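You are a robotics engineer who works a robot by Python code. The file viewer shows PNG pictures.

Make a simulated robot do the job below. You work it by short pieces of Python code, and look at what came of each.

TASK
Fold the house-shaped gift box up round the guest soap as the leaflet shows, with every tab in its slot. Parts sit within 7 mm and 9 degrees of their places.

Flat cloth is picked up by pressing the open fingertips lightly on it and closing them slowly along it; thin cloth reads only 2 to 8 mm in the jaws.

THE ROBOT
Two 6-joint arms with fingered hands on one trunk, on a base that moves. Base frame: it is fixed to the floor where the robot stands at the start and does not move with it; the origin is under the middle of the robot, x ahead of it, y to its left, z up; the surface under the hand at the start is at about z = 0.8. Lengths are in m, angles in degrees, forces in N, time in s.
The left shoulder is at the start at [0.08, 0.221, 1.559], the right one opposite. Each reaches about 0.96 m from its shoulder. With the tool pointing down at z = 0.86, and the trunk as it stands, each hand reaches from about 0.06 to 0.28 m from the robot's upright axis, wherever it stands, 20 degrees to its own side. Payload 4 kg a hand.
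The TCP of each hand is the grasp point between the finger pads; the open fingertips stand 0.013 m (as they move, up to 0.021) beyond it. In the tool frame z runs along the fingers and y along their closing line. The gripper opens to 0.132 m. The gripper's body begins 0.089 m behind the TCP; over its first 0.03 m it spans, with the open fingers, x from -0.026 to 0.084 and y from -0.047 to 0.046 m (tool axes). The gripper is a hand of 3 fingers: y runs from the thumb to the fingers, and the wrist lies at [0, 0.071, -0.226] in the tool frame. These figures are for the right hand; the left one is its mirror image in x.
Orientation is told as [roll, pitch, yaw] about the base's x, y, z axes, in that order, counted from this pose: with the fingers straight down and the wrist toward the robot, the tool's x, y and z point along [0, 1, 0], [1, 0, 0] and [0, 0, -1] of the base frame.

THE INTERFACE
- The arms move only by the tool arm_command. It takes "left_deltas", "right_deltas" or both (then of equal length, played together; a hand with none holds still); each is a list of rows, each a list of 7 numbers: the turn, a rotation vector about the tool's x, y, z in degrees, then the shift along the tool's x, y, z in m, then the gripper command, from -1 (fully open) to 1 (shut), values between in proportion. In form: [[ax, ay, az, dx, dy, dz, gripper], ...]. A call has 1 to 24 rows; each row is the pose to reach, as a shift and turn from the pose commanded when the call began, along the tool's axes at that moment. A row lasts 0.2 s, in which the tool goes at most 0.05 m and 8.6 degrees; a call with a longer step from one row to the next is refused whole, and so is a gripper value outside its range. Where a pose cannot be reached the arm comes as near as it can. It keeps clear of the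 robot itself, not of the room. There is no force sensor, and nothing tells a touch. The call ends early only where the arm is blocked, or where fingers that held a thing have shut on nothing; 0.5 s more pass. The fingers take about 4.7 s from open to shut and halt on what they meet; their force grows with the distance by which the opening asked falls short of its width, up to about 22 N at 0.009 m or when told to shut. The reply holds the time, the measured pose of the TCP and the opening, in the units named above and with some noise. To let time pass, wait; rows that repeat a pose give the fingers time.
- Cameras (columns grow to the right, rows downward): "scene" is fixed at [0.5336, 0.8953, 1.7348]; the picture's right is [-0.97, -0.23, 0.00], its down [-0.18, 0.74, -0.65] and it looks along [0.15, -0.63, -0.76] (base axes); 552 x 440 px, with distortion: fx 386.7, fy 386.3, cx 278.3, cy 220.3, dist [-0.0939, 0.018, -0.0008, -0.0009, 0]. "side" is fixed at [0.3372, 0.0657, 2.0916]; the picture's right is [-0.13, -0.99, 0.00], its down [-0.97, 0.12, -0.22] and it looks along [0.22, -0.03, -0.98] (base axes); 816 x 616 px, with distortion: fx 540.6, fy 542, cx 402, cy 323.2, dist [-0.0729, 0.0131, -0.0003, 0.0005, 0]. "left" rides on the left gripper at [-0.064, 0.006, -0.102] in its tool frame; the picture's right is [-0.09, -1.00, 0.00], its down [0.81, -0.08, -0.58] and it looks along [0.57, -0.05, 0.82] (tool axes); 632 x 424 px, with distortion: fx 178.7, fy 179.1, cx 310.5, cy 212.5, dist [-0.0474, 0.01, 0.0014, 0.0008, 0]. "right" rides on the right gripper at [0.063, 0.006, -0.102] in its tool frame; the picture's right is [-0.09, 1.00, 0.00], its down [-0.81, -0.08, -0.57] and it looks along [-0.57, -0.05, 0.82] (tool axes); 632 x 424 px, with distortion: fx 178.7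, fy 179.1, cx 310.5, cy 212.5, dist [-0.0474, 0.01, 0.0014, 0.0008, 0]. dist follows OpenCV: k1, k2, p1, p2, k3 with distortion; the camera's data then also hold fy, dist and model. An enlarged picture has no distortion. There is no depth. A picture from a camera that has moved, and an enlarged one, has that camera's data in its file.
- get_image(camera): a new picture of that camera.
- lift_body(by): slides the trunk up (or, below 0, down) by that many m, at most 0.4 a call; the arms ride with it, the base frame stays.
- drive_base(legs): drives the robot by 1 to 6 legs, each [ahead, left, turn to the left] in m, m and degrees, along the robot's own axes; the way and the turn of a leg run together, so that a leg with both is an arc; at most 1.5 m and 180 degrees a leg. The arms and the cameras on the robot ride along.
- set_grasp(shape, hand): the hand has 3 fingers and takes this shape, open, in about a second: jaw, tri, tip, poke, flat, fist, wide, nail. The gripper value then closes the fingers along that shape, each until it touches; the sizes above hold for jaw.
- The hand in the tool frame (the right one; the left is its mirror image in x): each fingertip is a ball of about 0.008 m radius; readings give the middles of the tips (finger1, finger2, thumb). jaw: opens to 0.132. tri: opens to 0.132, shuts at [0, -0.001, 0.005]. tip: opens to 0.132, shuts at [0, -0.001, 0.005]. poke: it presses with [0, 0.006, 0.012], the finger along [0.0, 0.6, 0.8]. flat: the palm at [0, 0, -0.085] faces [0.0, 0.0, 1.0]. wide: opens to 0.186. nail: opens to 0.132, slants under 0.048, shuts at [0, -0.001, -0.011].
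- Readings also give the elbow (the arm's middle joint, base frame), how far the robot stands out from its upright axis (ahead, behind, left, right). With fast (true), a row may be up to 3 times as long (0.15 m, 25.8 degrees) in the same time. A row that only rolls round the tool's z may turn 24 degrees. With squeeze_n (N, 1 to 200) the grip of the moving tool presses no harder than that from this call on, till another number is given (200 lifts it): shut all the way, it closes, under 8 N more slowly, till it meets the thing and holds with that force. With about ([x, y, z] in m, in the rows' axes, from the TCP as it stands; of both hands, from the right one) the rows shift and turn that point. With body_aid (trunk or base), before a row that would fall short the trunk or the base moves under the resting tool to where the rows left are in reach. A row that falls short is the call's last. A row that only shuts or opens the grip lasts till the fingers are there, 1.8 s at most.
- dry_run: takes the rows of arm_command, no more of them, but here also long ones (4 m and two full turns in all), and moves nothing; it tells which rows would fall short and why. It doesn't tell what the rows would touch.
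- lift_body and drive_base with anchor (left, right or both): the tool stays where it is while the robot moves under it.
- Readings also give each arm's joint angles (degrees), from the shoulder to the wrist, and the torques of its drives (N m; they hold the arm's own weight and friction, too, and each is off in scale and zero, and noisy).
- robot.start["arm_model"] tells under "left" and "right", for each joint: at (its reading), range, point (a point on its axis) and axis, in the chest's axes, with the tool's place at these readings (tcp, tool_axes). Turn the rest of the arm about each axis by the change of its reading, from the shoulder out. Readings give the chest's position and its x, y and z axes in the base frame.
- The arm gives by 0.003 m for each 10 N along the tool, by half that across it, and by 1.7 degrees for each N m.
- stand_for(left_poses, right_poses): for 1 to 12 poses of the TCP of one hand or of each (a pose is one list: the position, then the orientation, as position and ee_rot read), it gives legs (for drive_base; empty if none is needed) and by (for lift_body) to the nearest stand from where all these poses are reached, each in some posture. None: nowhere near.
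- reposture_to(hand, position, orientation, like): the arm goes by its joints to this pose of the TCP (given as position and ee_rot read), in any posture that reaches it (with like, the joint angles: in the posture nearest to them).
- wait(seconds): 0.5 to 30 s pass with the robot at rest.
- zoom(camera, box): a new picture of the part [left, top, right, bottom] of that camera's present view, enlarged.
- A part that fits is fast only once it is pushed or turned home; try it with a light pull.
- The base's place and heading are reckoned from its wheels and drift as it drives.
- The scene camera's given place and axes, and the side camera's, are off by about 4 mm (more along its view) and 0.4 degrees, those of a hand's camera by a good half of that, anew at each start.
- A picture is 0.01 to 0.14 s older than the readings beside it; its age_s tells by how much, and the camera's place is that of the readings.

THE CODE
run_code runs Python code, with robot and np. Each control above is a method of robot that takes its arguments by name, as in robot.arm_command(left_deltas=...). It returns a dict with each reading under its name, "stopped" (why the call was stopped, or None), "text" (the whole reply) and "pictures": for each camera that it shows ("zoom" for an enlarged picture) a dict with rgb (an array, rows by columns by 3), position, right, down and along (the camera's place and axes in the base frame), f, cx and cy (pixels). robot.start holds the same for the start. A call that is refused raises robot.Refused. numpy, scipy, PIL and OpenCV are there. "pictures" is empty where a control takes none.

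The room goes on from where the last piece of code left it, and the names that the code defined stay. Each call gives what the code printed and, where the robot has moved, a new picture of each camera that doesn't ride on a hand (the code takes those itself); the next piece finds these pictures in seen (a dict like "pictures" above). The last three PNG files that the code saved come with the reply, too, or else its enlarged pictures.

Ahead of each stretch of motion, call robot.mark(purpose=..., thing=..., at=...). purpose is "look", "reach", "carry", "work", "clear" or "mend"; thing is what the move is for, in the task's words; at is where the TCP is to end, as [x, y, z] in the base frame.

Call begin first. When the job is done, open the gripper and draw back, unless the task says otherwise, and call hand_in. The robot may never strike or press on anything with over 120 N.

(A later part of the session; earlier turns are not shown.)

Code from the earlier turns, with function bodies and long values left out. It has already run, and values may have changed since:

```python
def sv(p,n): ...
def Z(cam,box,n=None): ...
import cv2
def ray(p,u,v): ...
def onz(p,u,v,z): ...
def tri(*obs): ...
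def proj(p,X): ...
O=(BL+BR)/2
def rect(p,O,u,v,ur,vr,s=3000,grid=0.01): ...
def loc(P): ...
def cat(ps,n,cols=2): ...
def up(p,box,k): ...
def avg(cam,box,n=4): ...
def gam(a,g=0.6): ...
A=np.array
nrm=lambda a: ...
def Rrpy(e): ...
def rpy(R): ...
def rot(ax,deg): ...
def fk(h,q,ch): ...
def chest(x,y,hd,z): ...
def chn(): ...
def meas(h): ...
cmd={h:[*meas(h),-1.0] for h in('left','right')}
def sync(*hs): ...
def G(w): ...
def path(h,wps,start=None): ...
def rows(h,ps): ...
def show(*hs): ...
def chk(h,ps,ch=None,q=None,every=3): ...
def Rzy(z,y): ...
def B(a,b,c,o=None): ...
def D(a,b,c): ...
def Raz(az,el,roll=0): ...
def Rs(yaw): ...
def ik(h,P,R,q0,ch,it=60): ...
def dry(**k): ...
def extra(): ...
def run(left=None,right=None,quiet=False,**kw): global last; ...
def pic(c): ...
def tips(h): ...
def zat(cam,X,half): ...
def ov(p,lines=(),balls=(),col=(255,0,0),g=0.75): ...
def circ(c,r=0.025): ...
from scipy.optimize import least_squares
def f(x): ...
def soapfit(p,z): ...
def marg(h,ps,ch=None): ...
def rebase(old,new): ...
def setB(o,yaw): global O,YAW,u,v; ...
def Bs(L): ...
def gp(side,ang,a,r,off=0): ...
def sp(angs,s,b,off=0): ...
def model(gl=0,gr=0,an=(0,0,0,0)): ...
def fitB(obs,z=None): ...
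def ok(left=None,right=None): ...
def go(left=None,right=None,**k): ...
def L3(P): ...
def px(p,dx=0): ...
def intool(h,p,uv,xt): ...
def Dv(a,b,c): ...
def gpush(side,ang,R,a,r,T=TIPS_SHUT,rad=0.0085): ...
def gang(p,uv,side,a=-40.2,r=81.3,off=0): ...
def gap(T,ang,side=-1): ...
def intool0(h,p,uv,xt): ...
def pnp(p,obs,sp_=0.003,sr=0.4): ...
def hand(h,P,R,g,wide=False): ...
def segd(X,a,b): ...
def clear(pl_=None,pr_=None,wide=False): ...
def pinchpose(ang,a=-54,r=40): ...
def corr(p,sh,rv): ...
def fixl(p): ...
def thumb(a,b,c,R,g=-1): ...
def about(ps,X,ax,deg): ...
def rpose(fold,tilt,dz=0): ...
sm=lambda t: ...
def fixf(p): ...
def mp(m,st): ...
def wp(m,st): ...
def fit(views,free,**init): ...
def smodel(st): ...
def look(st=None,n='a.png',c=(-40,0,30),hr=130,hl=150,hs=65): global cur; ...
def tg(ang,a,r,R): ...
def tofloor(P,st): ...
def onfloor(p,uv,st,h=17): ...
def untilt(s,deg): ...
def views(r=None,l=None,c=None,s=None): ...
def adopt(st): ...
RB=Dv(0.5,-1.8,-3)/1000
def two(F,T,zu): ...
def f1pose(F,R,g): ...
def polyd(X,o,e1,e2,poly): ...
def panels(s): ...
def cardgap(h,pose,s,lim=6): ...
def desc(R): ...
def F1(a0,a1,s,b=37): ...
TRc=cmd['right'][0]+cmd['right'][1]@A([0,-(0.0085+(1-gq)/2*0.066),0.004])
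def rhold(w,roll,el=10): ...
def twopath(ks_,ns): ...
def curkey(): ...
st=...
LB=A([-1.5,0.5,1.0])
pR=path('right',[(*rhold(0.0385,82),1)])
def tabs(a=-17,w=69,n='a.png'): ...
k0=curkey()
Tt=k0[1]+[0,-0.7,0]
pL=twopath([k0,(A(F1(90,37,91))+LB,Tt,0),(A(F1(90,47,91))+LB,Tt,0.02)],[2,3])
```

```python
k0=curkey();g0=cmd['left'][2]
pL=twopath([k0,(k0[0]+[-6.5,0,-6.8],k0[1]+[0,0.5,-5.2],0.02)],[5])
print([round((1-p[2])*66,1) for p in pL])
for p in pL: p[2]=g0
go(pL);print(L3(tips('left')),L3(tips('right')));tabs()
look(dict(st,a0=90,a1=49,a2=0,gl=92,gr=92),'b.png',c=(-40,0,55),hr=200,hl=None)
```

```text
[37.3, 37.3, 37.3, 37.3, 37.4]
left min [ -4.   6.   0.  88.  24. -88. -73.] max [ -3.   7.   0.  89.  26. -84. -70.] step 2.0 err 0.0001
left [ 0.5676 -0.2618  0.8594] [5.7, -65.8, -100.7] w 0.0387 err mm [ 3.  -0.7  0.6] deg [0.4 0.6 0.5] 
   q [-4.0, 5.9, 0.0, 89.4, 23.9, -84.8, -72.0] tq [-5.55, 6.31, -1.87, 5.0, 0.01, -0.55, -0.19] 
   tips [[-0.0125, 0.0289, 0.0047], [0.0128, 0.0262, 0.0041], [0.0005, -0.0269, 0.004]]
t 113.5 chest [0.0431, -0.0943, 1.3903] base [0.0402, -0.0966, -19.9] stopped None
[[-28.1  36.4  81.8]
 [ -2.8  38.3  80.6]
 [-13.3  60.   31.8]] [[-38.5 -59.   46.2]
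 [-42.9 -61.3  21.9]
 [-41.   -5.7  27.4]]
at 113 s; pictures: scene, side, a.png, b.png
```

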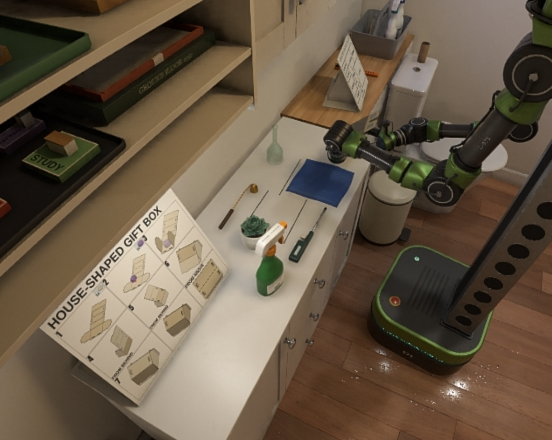

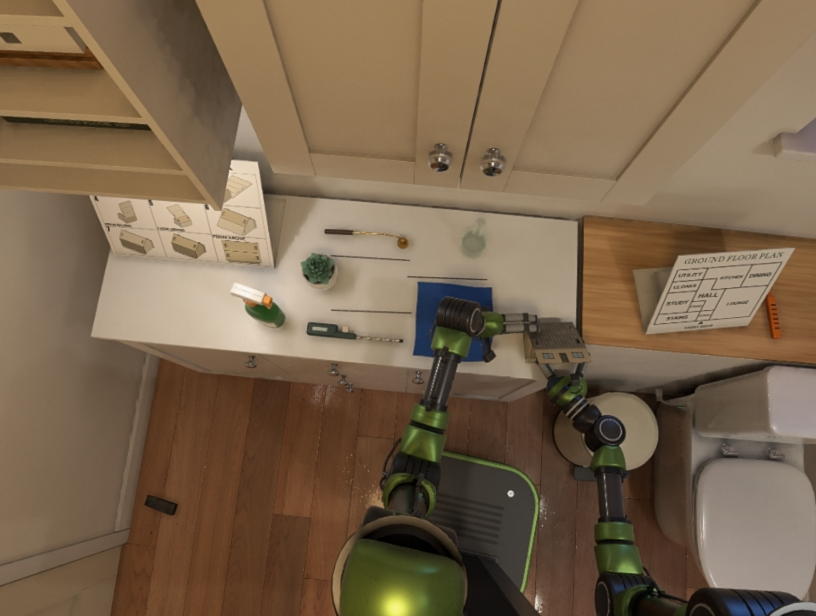

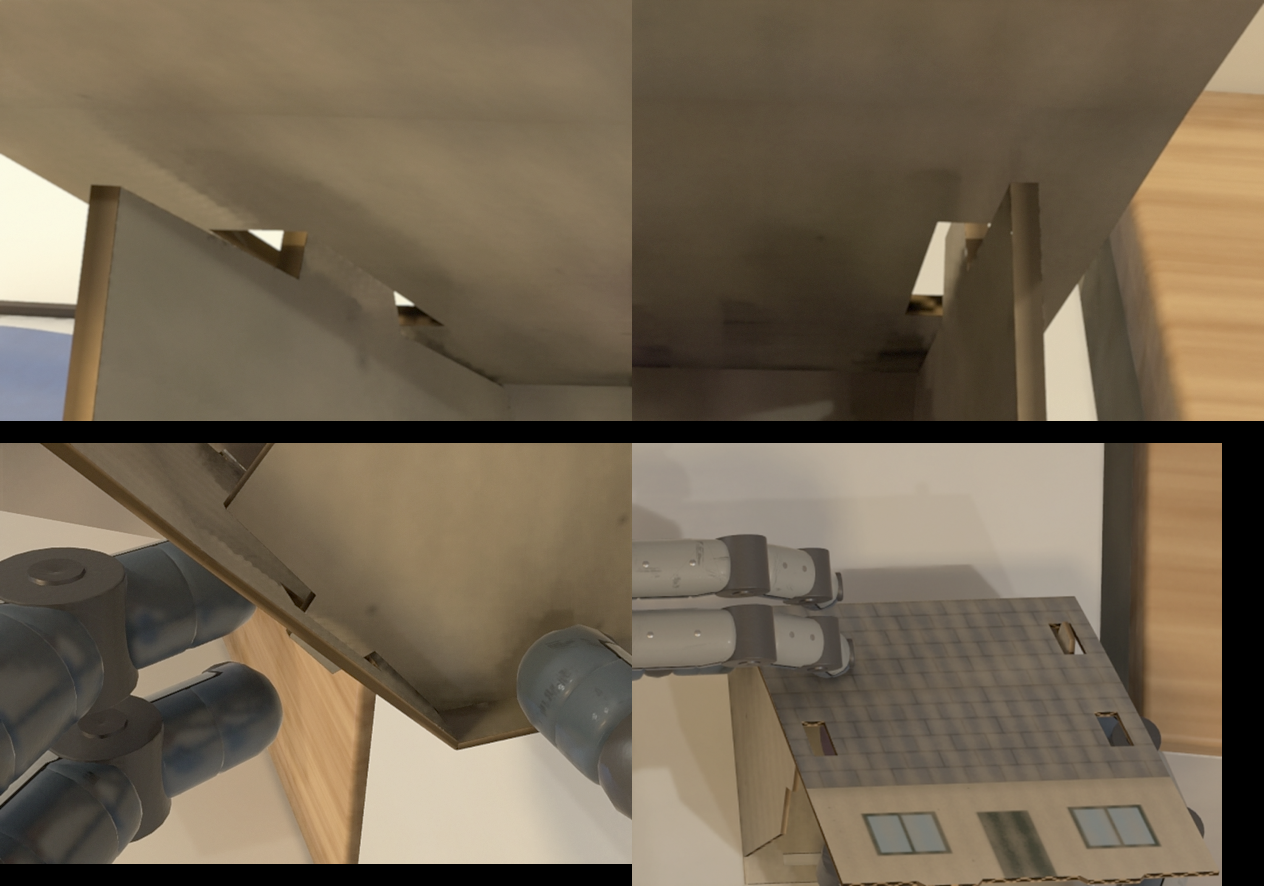

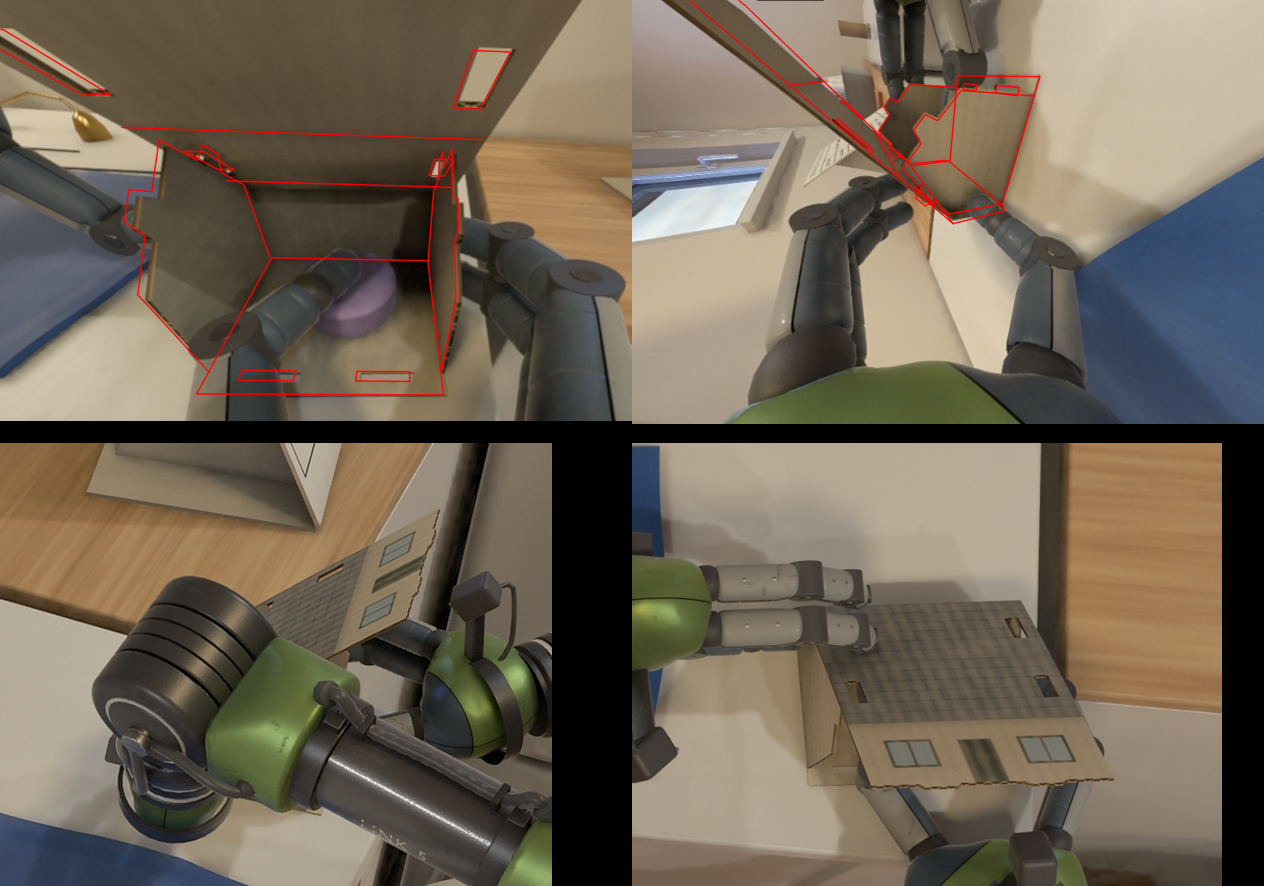

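```python
pL=path('left',[(cmd['left'][0]+Dv(0,0.5,-3.2)/1000,None,None,3)])
robot.mark(purpose='work',thing='first roof panel',at=list(map(float,pL[-1][0])))
go(pL)
T0=L3(TRc);Rr=cmd['right'][1]
pR=path('right',[(thumb(*(T0+[0,0,3]),Rr,G(0.0385)),Rr,None,2),(thumb(*(T0+[-3,5.5,3.3]),Rr,G(0.054)),Rr,G(0.054),4)])
robot.mark(purpose='carry',thing='guest soap',at=list(map(float,pR[-1][0])))
go(right=pR);print(L3(tips('left')),L3(tips('right')));tabs()
st.update(a0=90,a1=49,a2=0,gl=92,gr=90)
zr8=zat('right',B(-50,0,15),120);cat([cv2.resize(gam(zr8['rgb'],.6),None,fx=1.5,fy=1.5)],'b.png',1)
```

```text
left min [ -4.   6.   0.  88.  24. -84. -73.] max [ -4.   6.   0.  89.  24. -84. -73.] step 1.0 err 0.0001
left [ 0.5669 -0.2622  0.8574] [5.8, -66.0, -100.9] w 0.0376 err mm [ 2.3 -1.6  1.8] deg [0.2 0.5 0.4] 
   q [-3.9, 5.8, 0.0, 89.1, 24.1, -84.5, -72.4] tq [-4.07, 5.69, -2.19, 4.94, -0.51, -0.37, -0.05] 
   tips [[-0.0118, 0.0286, 0.0061], [0.0128, 0.0262, 0.0041], [0.0005, -0.0269, 0.004]]
t 114.7 chest [0.0427, -0.0944, 1.3903] base [0.0401, -0.0966, -19.9] stopped None
right min [ -7. -13.   0.  85.  89. -45. -12.] max [ -7. -13.   0.  86.  90. -45. -11.] step 1.0 err 0.0001
right [ 0.5261 -0.3435  0.8365] [80.4, -7.4, -95.9] w 0.0583 err mm [0.4 2.6 6.6] deg [ 0.4 -0.5 -0.2] 
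   q [-7.4, -14.2, 0.0, 87.2, 89.9, -44.8, -11.8] tq [0.24, -0.25, -2.3, 3.69, -0.27, 0.04, 0.06] 
   tips [[0.0128, 0.0345, 0.0052], [-0.0121, 0.035, 0.0047], [-0.0001, -0.0411, 0.0032]]
t 116.6 chest [0.0434, -0.0946, 1.392] base [0.0402, -0.0966, -19.9] stopped None
[[-27.   34.6  79.1]
 [ -2.9  36.3  79.9]
 [-13.4  57.9  30.9]] [[-40.2 -65.6  51.1]
 [-44.8 -69.3  26.9]
 [-44.4   7.7  29.1]]
at 117 s; pictures: scene, side, a.png, b.png
```

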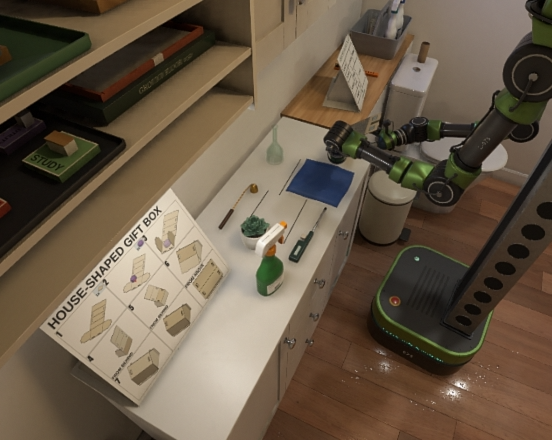

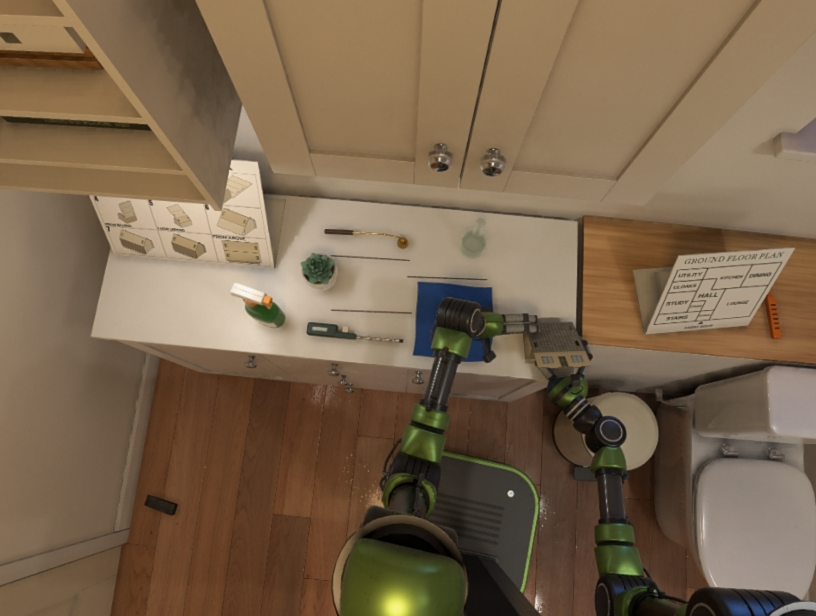

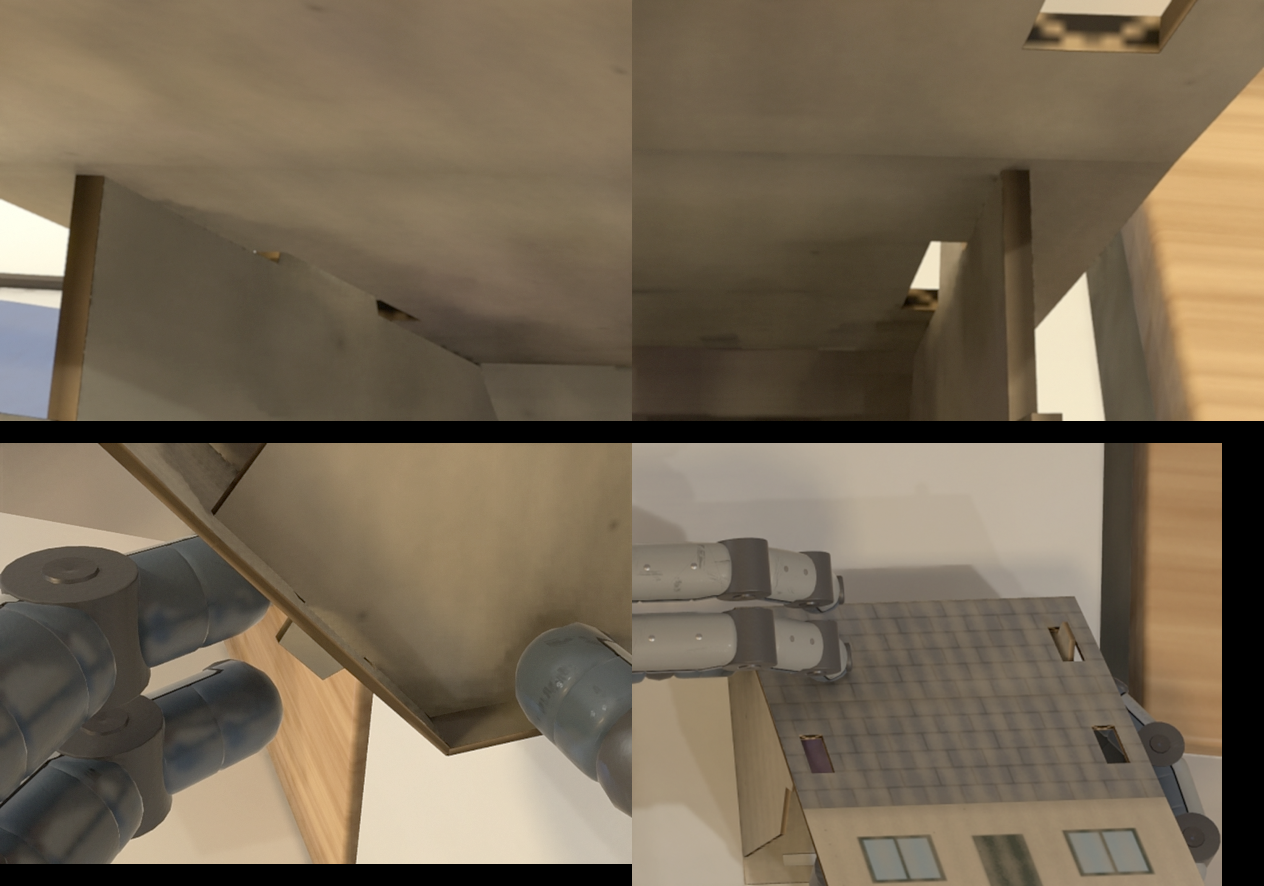

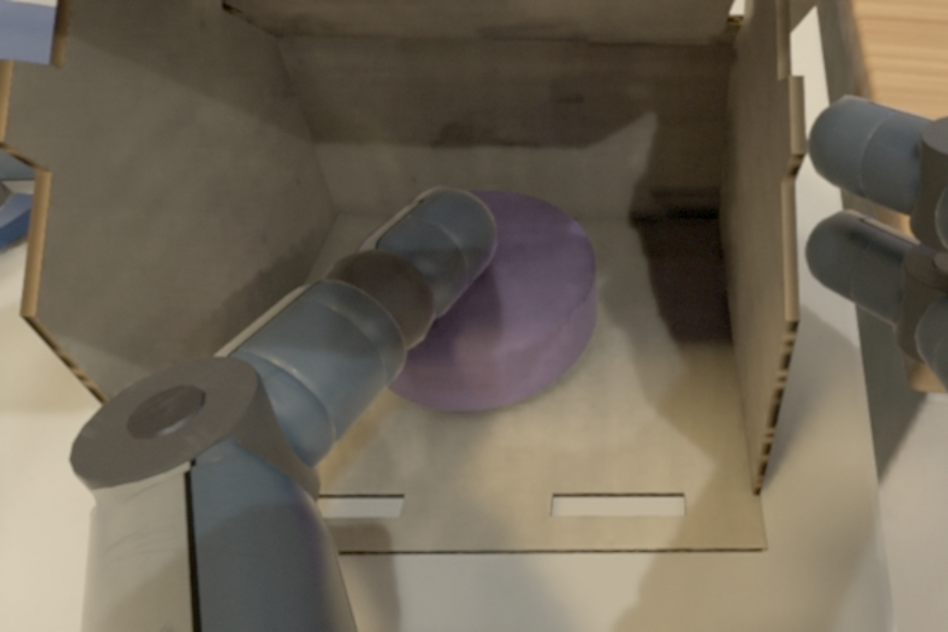

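```python
q=pnp(zr8,[((-88.4,-50.7,0),px((766,548))),((-78,-36.7,0),px((684,493))),((-78,-13.3,0),px((554,493))),((-82.5,-13.3,0),px((552,516))),((-78,13.3,0),px((404,494))),((0,50.7,0),px((339,213))),((0,-50.7,0),px((719,219))),((-78.8,-50.7,0),px((757,492)))])
def soapsil(q,top,bot):
    Pt=L3([onz(q,*p,O[2]+0.0175) for p in top])[:,:2];Pb=L3([onz(q,*p,O[2]+0.002) for p in bot])[:,:2]
    r=least_squares(lambda x:np.r_[np.linalg.norm(Pt-x,axis=1)-24.7,np.linalg.norm(Pb-x,axis=1)-24.7],[-40,0]);print('soap',r.x,np.round(r.fun,1))
soapsil(q,[px(p) for p in[(500,192),(560,210),(594,255)]],[px(p) for p in[(470,411),(540,392),(585,345),(410,399)]])
```

```text
pnp shift [0.1 1.4 0.3] [ 0.21 -0.13 -0.59] rms 1.14
soap [-37.0099   5.7981] [ 0.3 -0.   0.3  0.2  0.3 -0.5 -0. ]
at 117 s; pictures: none, as the robot has not moved
```

```python
pR=path('right',[(cmd['right'][0]+Dv(-4.5,-6.5,1)/1000,None,None,4)])
robot.mark(purpose='mend',thing='guest soap',at=list(map(float,pR[-1][0])))
go(right=pR);print(L3(tips('right')))
zr8=zat('right',B(-50,0,15),120);cat([cv2.resize(gam(zr8['rgb'],.6),None,fx=1.5,fy=1.5)],'b.png',1)
```

```text
right min [ -6. -14.   0.  86.  89. -47. -12.] max [ -5. -13.   0.  86.  89. -46. -12.] step 2.0 err 0.0002
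right [ 0.5206 -0.3491  0.8356] [80.3, -7.6, -95.6] w 0.0534 err mm [0.1 3.  4.7] deg [ 0.2 -0.4  0. ] 
   q [-5.8, -14.8, 0.0, 87.9, 89.0, -46.5, -11.5] tq [2.24, 0.59, -1.7, 7.44, 0.12, 0.18, -0.05] 
   tips [[0.0128, 0.0345, 0.0052], [-0.0121, 0.035, 0.0047], [0.0, -0.0348, 0.0046]]
t 117.9 chest [0.0436, -0.0943, 1.392] base [0.0401, -0.0966, -19.9] stopped None
[[-44.9 -71.7  50.3]
 [-49.6 -75.5  26.1]
 [-48.1  -4.7  28.7]]
at 118 s; pictures: scene, side, b.png
```

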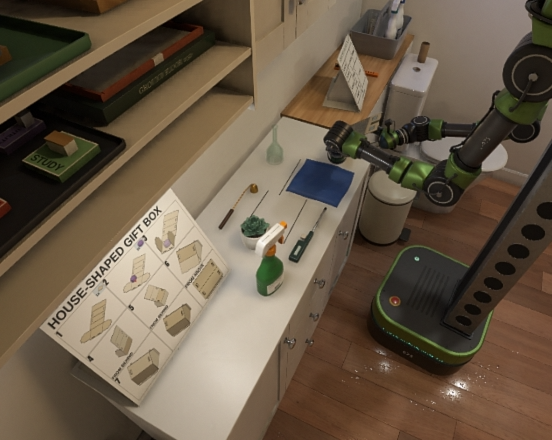

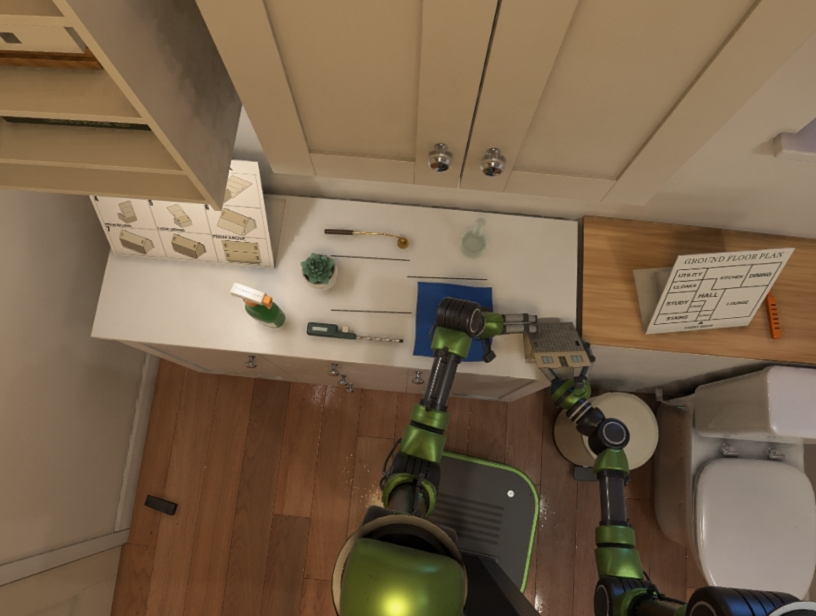

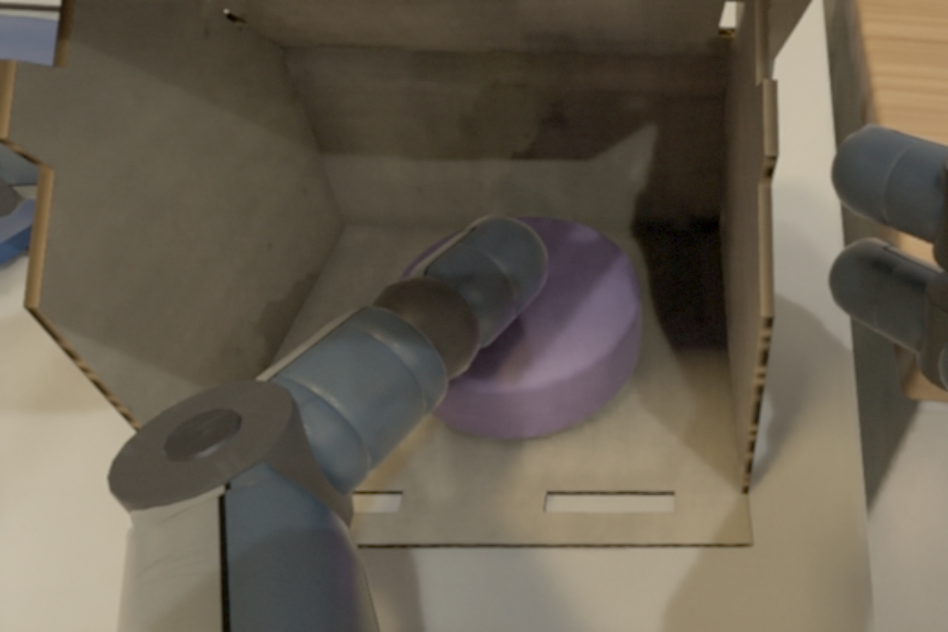

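```python
def soapsil(q,top,bot):
    Pt=L3([onz(q,*p,O[2]+0.0175) for p in top])[:,:2];Pb=L3([onz(q,*p,O[2]+0.002) for p in bot])[:,:2]
    r=least_squares(lambda x:np.r_[np.linalg.norm(Pt-x,axis=1)-24.7,np.linalg.norm(Pb-x,axis=1)-24.7],[-40,0]);print('soap',r.x,np.round(r.fun,1));return r.x
q=pnp(zr8,[((-88.4,-50.7,0),px((752,544))),((-78,-36.7,0),px((674,491))),((-78,-13.3,0),px((547,491))),((-82.5,-13.3,0),px((543,513))),((-78,13.3,0),px((403,491))),((0,50.7,0),px((343,223))),((0,-50.7,0),px((720,231))),((-78.8,-50.7,0),px((744,490)))])
s=soapsil(q,[px(p) for p in[(545,217),(605,237),(637,280)]],[px(p) for p in[(510,439),(580,421),(627,381),(450,428)]])
if abs(s[1])>2.5:
    pR=path('right',[(cmd['right'][0]+Dv(-41.5-s[0],-s[1],0)/1000,None,None,3)]);go(right=pR)
print(L3(tips('right')))
zr8=zat('right',B(-50,0,15),120);cat([cv2.resize(ov(zr8,[circ(B(-41.5,0,17.5)),circ(B(-41.5,0,2))],g=.6),None,fx=1.5,fy=1.5)],'b.png',1)
```

```text
pnp shift [-0.5  1.   1.4] [ 0.15 -0.08 -0.74] rms 1.02
soap [-43.1403  -4.7462] [0.7 0.2 0.  0.3 0.  0.1 0.7]
right min [ -6. -14.   0.  86.  89. -47. -12.] max [ -6. -14.   0.  86.  89. -46. -12.] step 2.0 err 0.0001
right [ 0.5224 -0.3469  0.8363] [80.3, -7.6, -95.6] w 0.0521 err mm [-0.2  0.6  5.4] deg [ 0.2 -0.4  0. ] 
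   q [-6.8, -14.8, 0.0, 87.8, 89.3, -45.5, -11.5] tq [0.21, 2.17, -1.22, 6.54, 0.15, -0.13, 0.08] 
   tips [[0.0128, 0.0345, 0.0052], [-0.0121, 0.035, 0.0047], [-0.0003, -0.034, 0.0037]]
t 119.2 chest [0.0432, -0.0948, 1.392] base [0.0401, -0.0966, -19.9] stopped None
[[-43.3 -69.3  51. ]
 [-48.  -73.1  26.8]
 [-47.5  -3.1  29.4]]
at 119 s; pictures: scene, side, b.png
```

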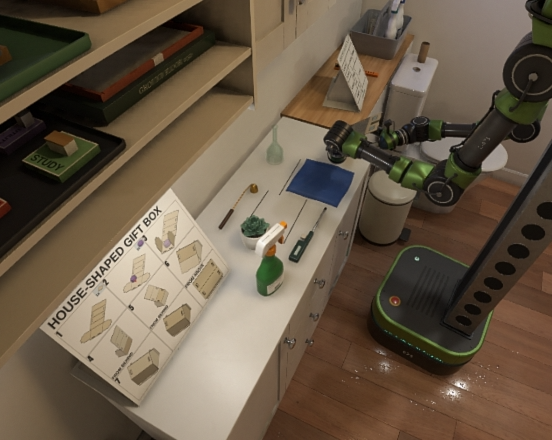

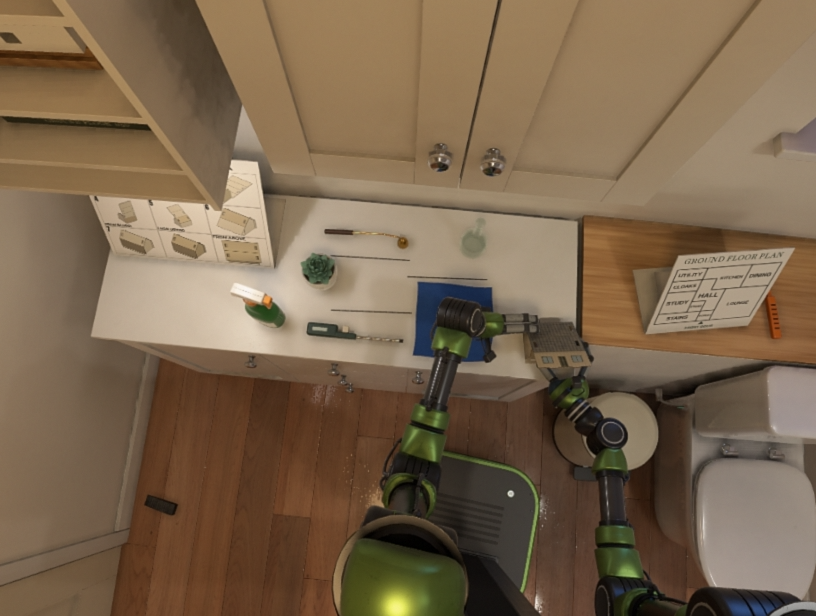

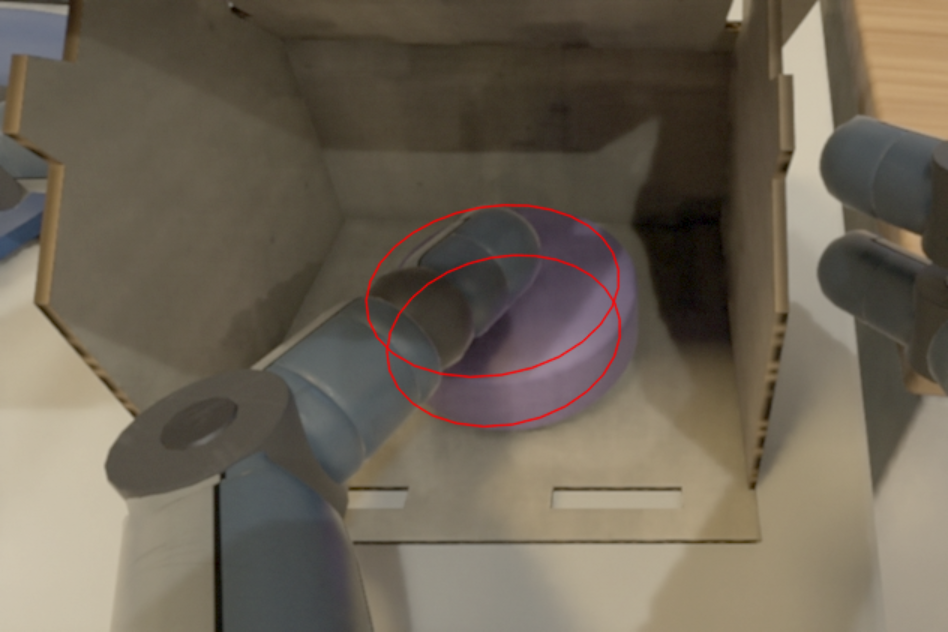

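```python
g6=G(0.060);g54=cmd['right'][2];Rr=cmd['right'][1]
T0=L3(cmd['right'][0]+Rr@A([0,-0.0355,0.004]));print(T0)
def TW(a2,a3,d,b=5,off=10.5): return A(sp([90,50,a2,a3],154.3+d,b,off))+L3(O+RB)
def rp(T,az,el,roll=0,g=g6): R=Raz(az,el,roll); return thumb(*T,R,g),R,g
pR=path('right',[(thumb(*(T0+[0,2.5,0]),Rr,g54),Rr,None,2),(thumb(*(T0+[-1,2.5,5]),Rr,g54),Rr,None,2),(*rp(T0+[-22,0,11],3,10,82,g54),3),(*rp([-108,-12,42],18,14,72,g54),4)])
pR2=path('right',[(*rp([-150,-30,95],42,25,42),6),(*rp([-142,-15,165],42,42,12),6),(*rp(TW(0,0,36,5,22),40,47,0),3)],start=pR[-1])
st.update(a0=90,a1=50,a2=0,a3=0,gl=92,gr=92)
for i,p in enumerate(pR+pR2): print(i,cardgap('right',[p[0]-RB,p[1],p[2]],st,14))
clear(None,pR+pR2);q=chk('right',pR+pR2)
fold=[(rp(TW(a2,a3,37),az,el),a2,a3) for a2,a3,az,el in[(0,0,40,47),(20,2,40,47),(40,5,40,45),(60,8,36,42),(78,12,30,38),(79,30,22,30),(79,50,15,22)]]
for p,a2,a3 in fold: print(a2,a3,cardgap('right',[p[0]-RB,p[1],p[2]],dict(st,a2=a2,a3=a3),10))
chk('right',[f[0] for f in fold],q=q,every=1);clear(None,[f[0] for f in fold]);print(ok(right=pR+pR2))
```

```text
[-46.9  -2.3  23.8]
0 {'gr:f10': 8, 'gr:f20': 11}
1 {'gr:f10': 8, 'gr:f20': 10}
2 {'gr:f10': 8, 'gr:f20': 10}
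3 {'gr:f10': 8, 'gr:f20': 10}
4 {'gr:f10': 8, 'gr:f20': 11}
5 {'gr:f10': 9, 'gr:f20': 12}
6 {'gr:f10': 10, 'gr:f20': 13}
7 {'gr:f10': 10}
8 {'gr:f10': 10}
9 {'gr:f10': 12}
10 {}
11 {}
12 {'roof2:f10': 8, 'front:f10': 8}
13 {'roof2:f10': 6, 'front:f10': 0, 'front:f11': 9}
14 {'roof2:f10': 13, 'roof2:f20': 9, 'front:f10': -8, 'front:f11': 2, 'front:f20': 7}
15 {'roof2:f20': 10, 'front:f10': -2, 'front:f11': 3, 'front:f20': -3, 'front:f21': 13}
16 {'front:f10': 7, 'front:f11': 13, 'front:f20': 0, 'front:f21': 13}
17 {'front:f20': 12}
18 {}
19 {}
20 {}
21 {}
22 {}
23 {'front:th0': 13}
24 {'front:th0': 4}
25 {'front:th0': 11, 'front:th1': 10}
{'right table': (7.8, 'wrist', 0), 'right flask': (259.6, 'th0', 1), 'sign': (170.4, 'f21', 0), 'hands': (46.0, 'f10/th0', 3)}
2 [ -7. -14.   0.  87.  89. -45. -11.] err 0.000 elb [-0.01 -0.32  1.02] wr [ 0.295 -0.388  0.882]
5 [ -4. -15.   0.  89.  87. -51. -10.] err 0.000 elb [-0.02 -0.31  1.02] wr [ 0.286 -0.399  0.889]
8 [  4. -16.   0.  93.  76. -67.  -9.] err 0.000 elb [-0.02 -0.3   1.02] wr [ 0.278 -0.433  0.909]
11 [ 10. -14.   0.  99.  64. -86. -12.] err 0.000 elb [-0.01 -0.3   1.02] wr [ 0.282 -0.471  0.951]
14 [  12.  -11.    0.  108.   51. -103.  -19.] err 0.000 elb [ 0.01 -0.31  1.02] wr [ 0.304 -0.491  1.019]
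17 [   7.   -6.    0.  116.   38. -115.  -25.] err 0.000 elb [ 0.04 -0.33  1.02] wr [ 0.333 -0.481  1.093]
18 [   5.   -5.    0.  119.   34. -115.  -25.] err 0.016 elb [ 0.04 -0.33  1.02] wr [ 0.34  -0.468  1.12 ]
19 [   2.   -4.    0.  123.   30. -115.  -25.] err 0.034 elb [ 0.05 -0.33  1.02] wr [ 0.346 -0.451  1.147]
20 [  -1.   -2.    0.  125.   26. -115.  -26.] err 0.053 elb [ 0.06 -0.34  1.02] wr [ 0.352 -0.433  1.172]
21 [  -5.   -1.    0.  127.   21. -115.  -27.] err 0.069 elb [ 0.07 -0.34  1.02] wr [ 0.358 -0.414  1.192]
22 [  -9.    1.    0.  128.   15. -115.  -29.] err 0.078 elb [ 0.08 -0.34  1.02] wr [ 0.364 -0.393  1.204]
23 [ -12.    2.    0.  127.   11. -115.  -31.] err 0.077 elb [ 0.09 -0.34  1.02] wr [ 0.376 -0.378  1.207]
24 [ -15.    5.    0.  124.    6. -115.  -33.] err 0.070 elb [ 0.11 -0.33  1.02] wr [ 0.396 -0.362  1.206]
25 [ -17.    7.    0.  120.    2. -115.  -35.] err 0.057 elb [ 0.12 -0.33  1.03] wr [ 0.42  -0.346  1.201]
0 0 {'front:th0': 0, 'front:th1': -1}
20 2 {'front:th0': 0, 'front:th1': 5}
40 5 {'front:th0': 0}
60 8 {'front:th0': 0}
78 12 {'front:th0': 0}
79 30 {'roof2:f20': 6, 'front:th0': 0}
79 50 {'roof2:f10': 7, 'roof2:f20': 3, 'front:th0': 0}
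0 [ -17.    5.    0.  120.    2. -115.  -35.] err 0.049 elb [ 0.11 -0.33  1.02] wr [ 0.412 -0.345  1.192]
1 [ -18.    1.    0.  121.    2. -115.  -35.] err 0.024 elb [ 0.08 -0.33  1.02] wr [ 0.394 -0.343  1.164]
2 [ -17.   -4.    0.  119.    3. -112.  -36.] err 0.000 elb [ 0.05 -0.33  1.02] wr [ 0.378 -0.347  1.129]
3 [ -16.   -7.    0.  116.    5. -102.  -32.] err 0.000 elb [ 0.03 -0.33  1.02] wr [ 0.368 -0.348  1.091]
4 [-17.  -9.   0. 112.   6. -92. -27.] err 0.000 elb [ 0.02 -0.33  1.02] wr [ 0.362 -0.347  1.056]
5 [-17. -13.   0. 111.   6. -79. -19.] err 0.000 elb [-0.01 -0.33  1.02] wr [ 0.336 -0.342  1.028]
6 [-20. -16.   0. 109.   5. -65. -10.] err 0.000 elb [-0.03 -0.33  1.02] wr [ 0.317 -0.33   1.   ]
{'right table': (4.2, 'th0', 6), 'right flask': (267.2, 'f10', 6), 'sign': (251.2, 'f20', 6), 'hands': (21.0, 'f10/f10', 6)}
right min [ -17.  -16.    0.   86.    2. -115.  -35.] max [ 12.   7.   0. 128.  89. -45.  -9.] step 7.0 err 0.0777
right hand would fall short: row 10, 11, 12, 13 (row 10: joint 5 at its end (1 is at the shoulder); short by 0.031 m and 11.0 degrees; the last pose is in reach with the trunk moved by 0.1 m; with body_aid the robot looks for a place from which the rows are in reach)
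right fingertips at the last pose, as now bent (base frame): [[0.522, -0.261, 1.008], [0.535, -0.281, 1.008], [0.486, -0.3, 0.96]]
False
at 119 s; pictures: scene, side
```

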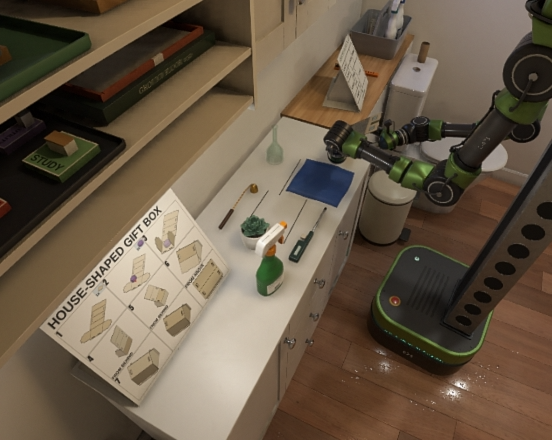

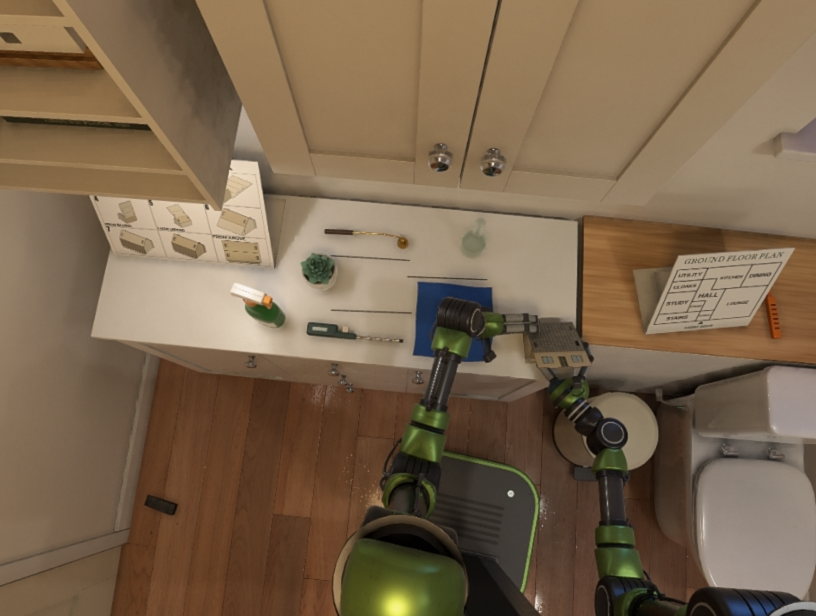

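```python
g11=G(0.115)
pR2=path('right',[(*rp([-152,-38,92],34,14,62,G(0.082)),5),(*rp([-146,-28,163],38,17,42,G(0.108)),5),(*rp(TW(0,0,37,2,22),38,20,22,g11),4)],start=pR[-1])
for i,p in enumerate(pR+pR2):
    d=cardgap('right',[p[0]-RB,p[1],p[2]],st,14)
    if d and i>9: print(i,d)
clear(None,pR+pR2);q=chk('right',pR+pR2)
fold=[(rp(TW(a2,a3,37,2),az,el,ro,G(w)),a2,a3) for a2,a3,az,el,ro,w in[(0,0,38,21,18,.115),(20,2,38,25,10,.105),(40,5,36,30,3,.088),(60,8,33,34,0,.07),(78,12,30,36,0,.06),(79,30,24,30,0,.06),(79,50,18,22,0,.06)]]
for p,a2,a3 in fold: print(a2,a3,cardgap('right',[p[0]-RB,p[1],p[2]],dict(st,a2=a2,a3=a3),10))
chk('right',[f[0] for f in fold],q=q,every=1);clear(None,[f[0] for f in fold]);print(ok(right=pR+pR2))
```

```text
22 {'front:th0': 5}
23 {'front:th0': 3, 'front:th1': 8}
24 {'front:th0': 11, 'front:th1': 10}
{'right table': (7.8, 'wrist', 0), 'right flask': (259.6, 'th0', 1), 'sign': (169.9, 'f21', 12), 'hands': (46.0, 'f10/th0', 3)}
2 [ -7. -14.   0.  87.  89. -45. -11.] err 0.000 elb [-0.01 -0.32  1.02] wr [ 0.295 -0.388  0.882]
5 [ -4. -15.   0.  89.  87. -51. -10.] err 0.000 elb [-0.02 -0.31  1.02] wr [ 0.286 -0.399  0.889]
8 [  4. -16.   0.  93.  76. -67.  -9.] err 0.000 elb [-0.02 -0.3   1.02] wr [ 0.278 -0.433  0.909]
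11 [ 12. -14.   0.  97.  67. -86. -12.] err 0.000 elb [-0.01 -0.3   1.02] wr [ 0.276 -0.478  0.942]
14 [  19.  -11.    0.  102.   62. -103.  -17.] err 0.000 elb [ 0.01 -0.31  1.02] wr [ 0.28  -0.521  0.986]
17 [  17.   -9.    0.  112.   58. -111.  -17.] err 0.000 elb [ 0.02 -0.32  1.02] wr [ 0.295 -0.524  1.058]
20 [  13.   -6.    0.  121.   52. -114.  -17.] err 0.000 elb [ 0.04 -0.33  1.02] wr [ 0.314 -0.505  1.126]
23 [   3.   -3.    0.  122.   40. -109.  -22.] err 0.000 elb [ 0.06 -0.34  1.02] wr [ 0.349 -0.46   1.149]
24 [  -1.   -1.    0.  121.   35. -107.  -23.] err 0.000 elb [ 0.07 -0.34  1.02] wr [ 0.365 -0.441  1.154]
0 0 {'front:th0': 0, 'front:th1': -1}
20 2 {'front:th0': 0, 'front:th1': 4}
40 5 {'front:th0': 0, 'front:th1': 9}
60 8 {'front:th0': 0}
78 12 {'front:th0': 0}
79 30 {'roof2:f20': 6, 'front:th0': 0}
79 50 {'roof2:f10': 8, 'roof2:f20': 3, 'front:th0': 0}
0 [  -2.   -3.    0.  123.   32. -106.  -26.] err 0.000 elb [ 0.06 -0.33  1.02] wr [ 0.357 -0.43   1.151]
1 [  -6.   -8.    0.  124.   23. -102.  -32.] err 0.000 elb [ 0.03 -0.32  1.02] wr [ 0.34  -0.404  1.136]
2 [-11. -11.   0. 123.  14. -97. -34.] err 0.000 elb [ 0.01 -0.32  1.02] wr [ 0.333 -0.376  1.111]
3 [-14. -11.   0. 118.   9. -93. -32.] err 0.000 elb [ 0.   -0.32  1.02] wr [ 0.339 -0.36   1.079]
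4 [-15. -10.   0. 112.   7. -90. -28.] err 0.000 elb [ 0.01 -0.33  1.02] wr [ 0.354 -0.353  1.052]
5 [-16. -13.   0. 111.   8. -79. -22.] err 0.000 elb [-0.01 -0.32  1.02] wr [ 0.337 -0.349  1.028]
6 [-17. -16.   0. 108.   8. -66. -16.] err 0.000 elb [-0.02 -0.32  1.02] wr [ 0.318 -0.342  1.   ]
{'right table': (4.2, 'th0', 6), 'right flask': (268.9, 'f10', 6), 'sign': (249.9, 'f20', 6), 'hands': (22.7, 'f10/f10', 6)}
right min [  -7.  -16.    0.   86.   35. -114.  -23.] max [ 19.  -1.   0. 122.  89. -45.  -9.] step 7.0 err 0.0001
True
at 119 s; pictures: scene, side
```

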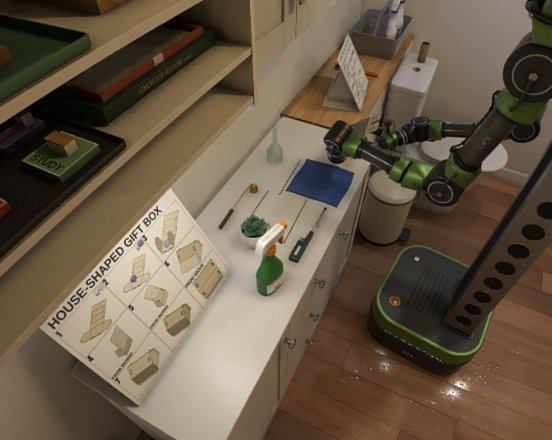

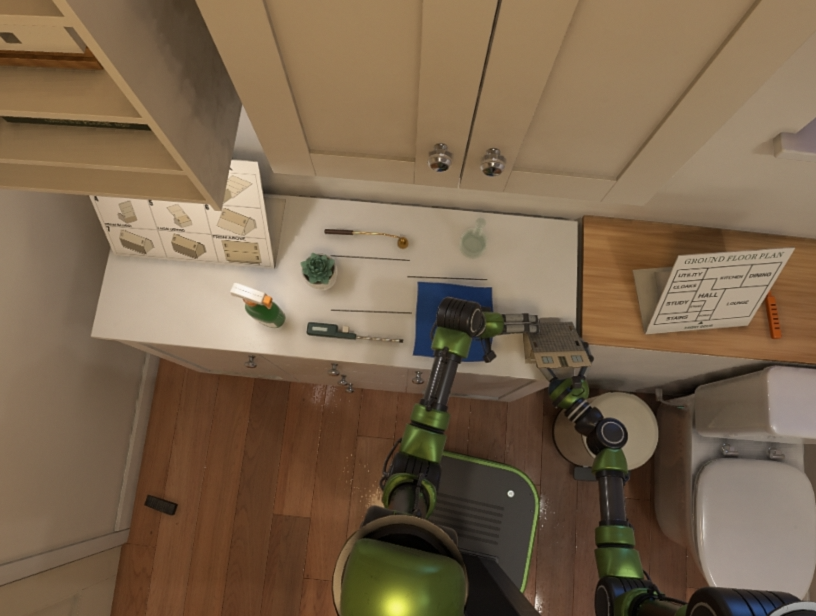

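```python
robot.mark(purpose='clear',thing='guest soap',at=list(map(float,pR[-1][0])))
run(right=pR);show('left')
look(st,'a.png',c=(-40,0,45),hr=150,hl=None)
zr8=zat('right',B(-50,0,20),85);cat([cv2.resize(ov(zr8,[],g=.6),None,fx=1.5,fy=1.5)],'b.png',1)
```

```text
right [ 0.4734 -0.3493  0.8581] [75.5, -17.2, -73.6] w 0.0534 err mm [-0.6  0.3  3. ] deg [ 0.3 -0.1 -0. ] 
   q [9.0, -15.8, 0.0, 97.5, 69.1, -79.8, -9.4] tq [1.51, 2.89, -1.5, 10.1, 0.82, -0.03, -0.17] 
   tips [[0.0128, 0.0345, 0.0052], [-0.0121, 0.035, 0.0047], [-0.0002, -0.0358, 0.004]]
t 122.2 chest [0.0438, -0.0947, 1.3919] base [0.0401, -0.0966, -19.9] stopped None
left [ 0.5674 -0.2636  0.8585] [5.7, -66.1, -100.7] w 0.0378 err mm [ 2.8 -3.   2.9] deg [0.1 0.6 0.5] 
   q [-4.0, 5.8, 0.0, 89.3, 24.1, -84.6, -72.2] tq [-4.11, 5.5, -2.25, 3.98, -0.89, -0.45, -0.16] 
   tips [[-0.0121, 0.0254, 0.0045], [0.0128, 0.0262, 0.0041], [0.0013, -0.0276, 0.003]]
t 122.2 chest [0.0438, -0.0947, 1.3919] base [0.0401, -0.0966, -19.9] stopped None
at 122 s; pictures: scene, side, a.png, b.png
```

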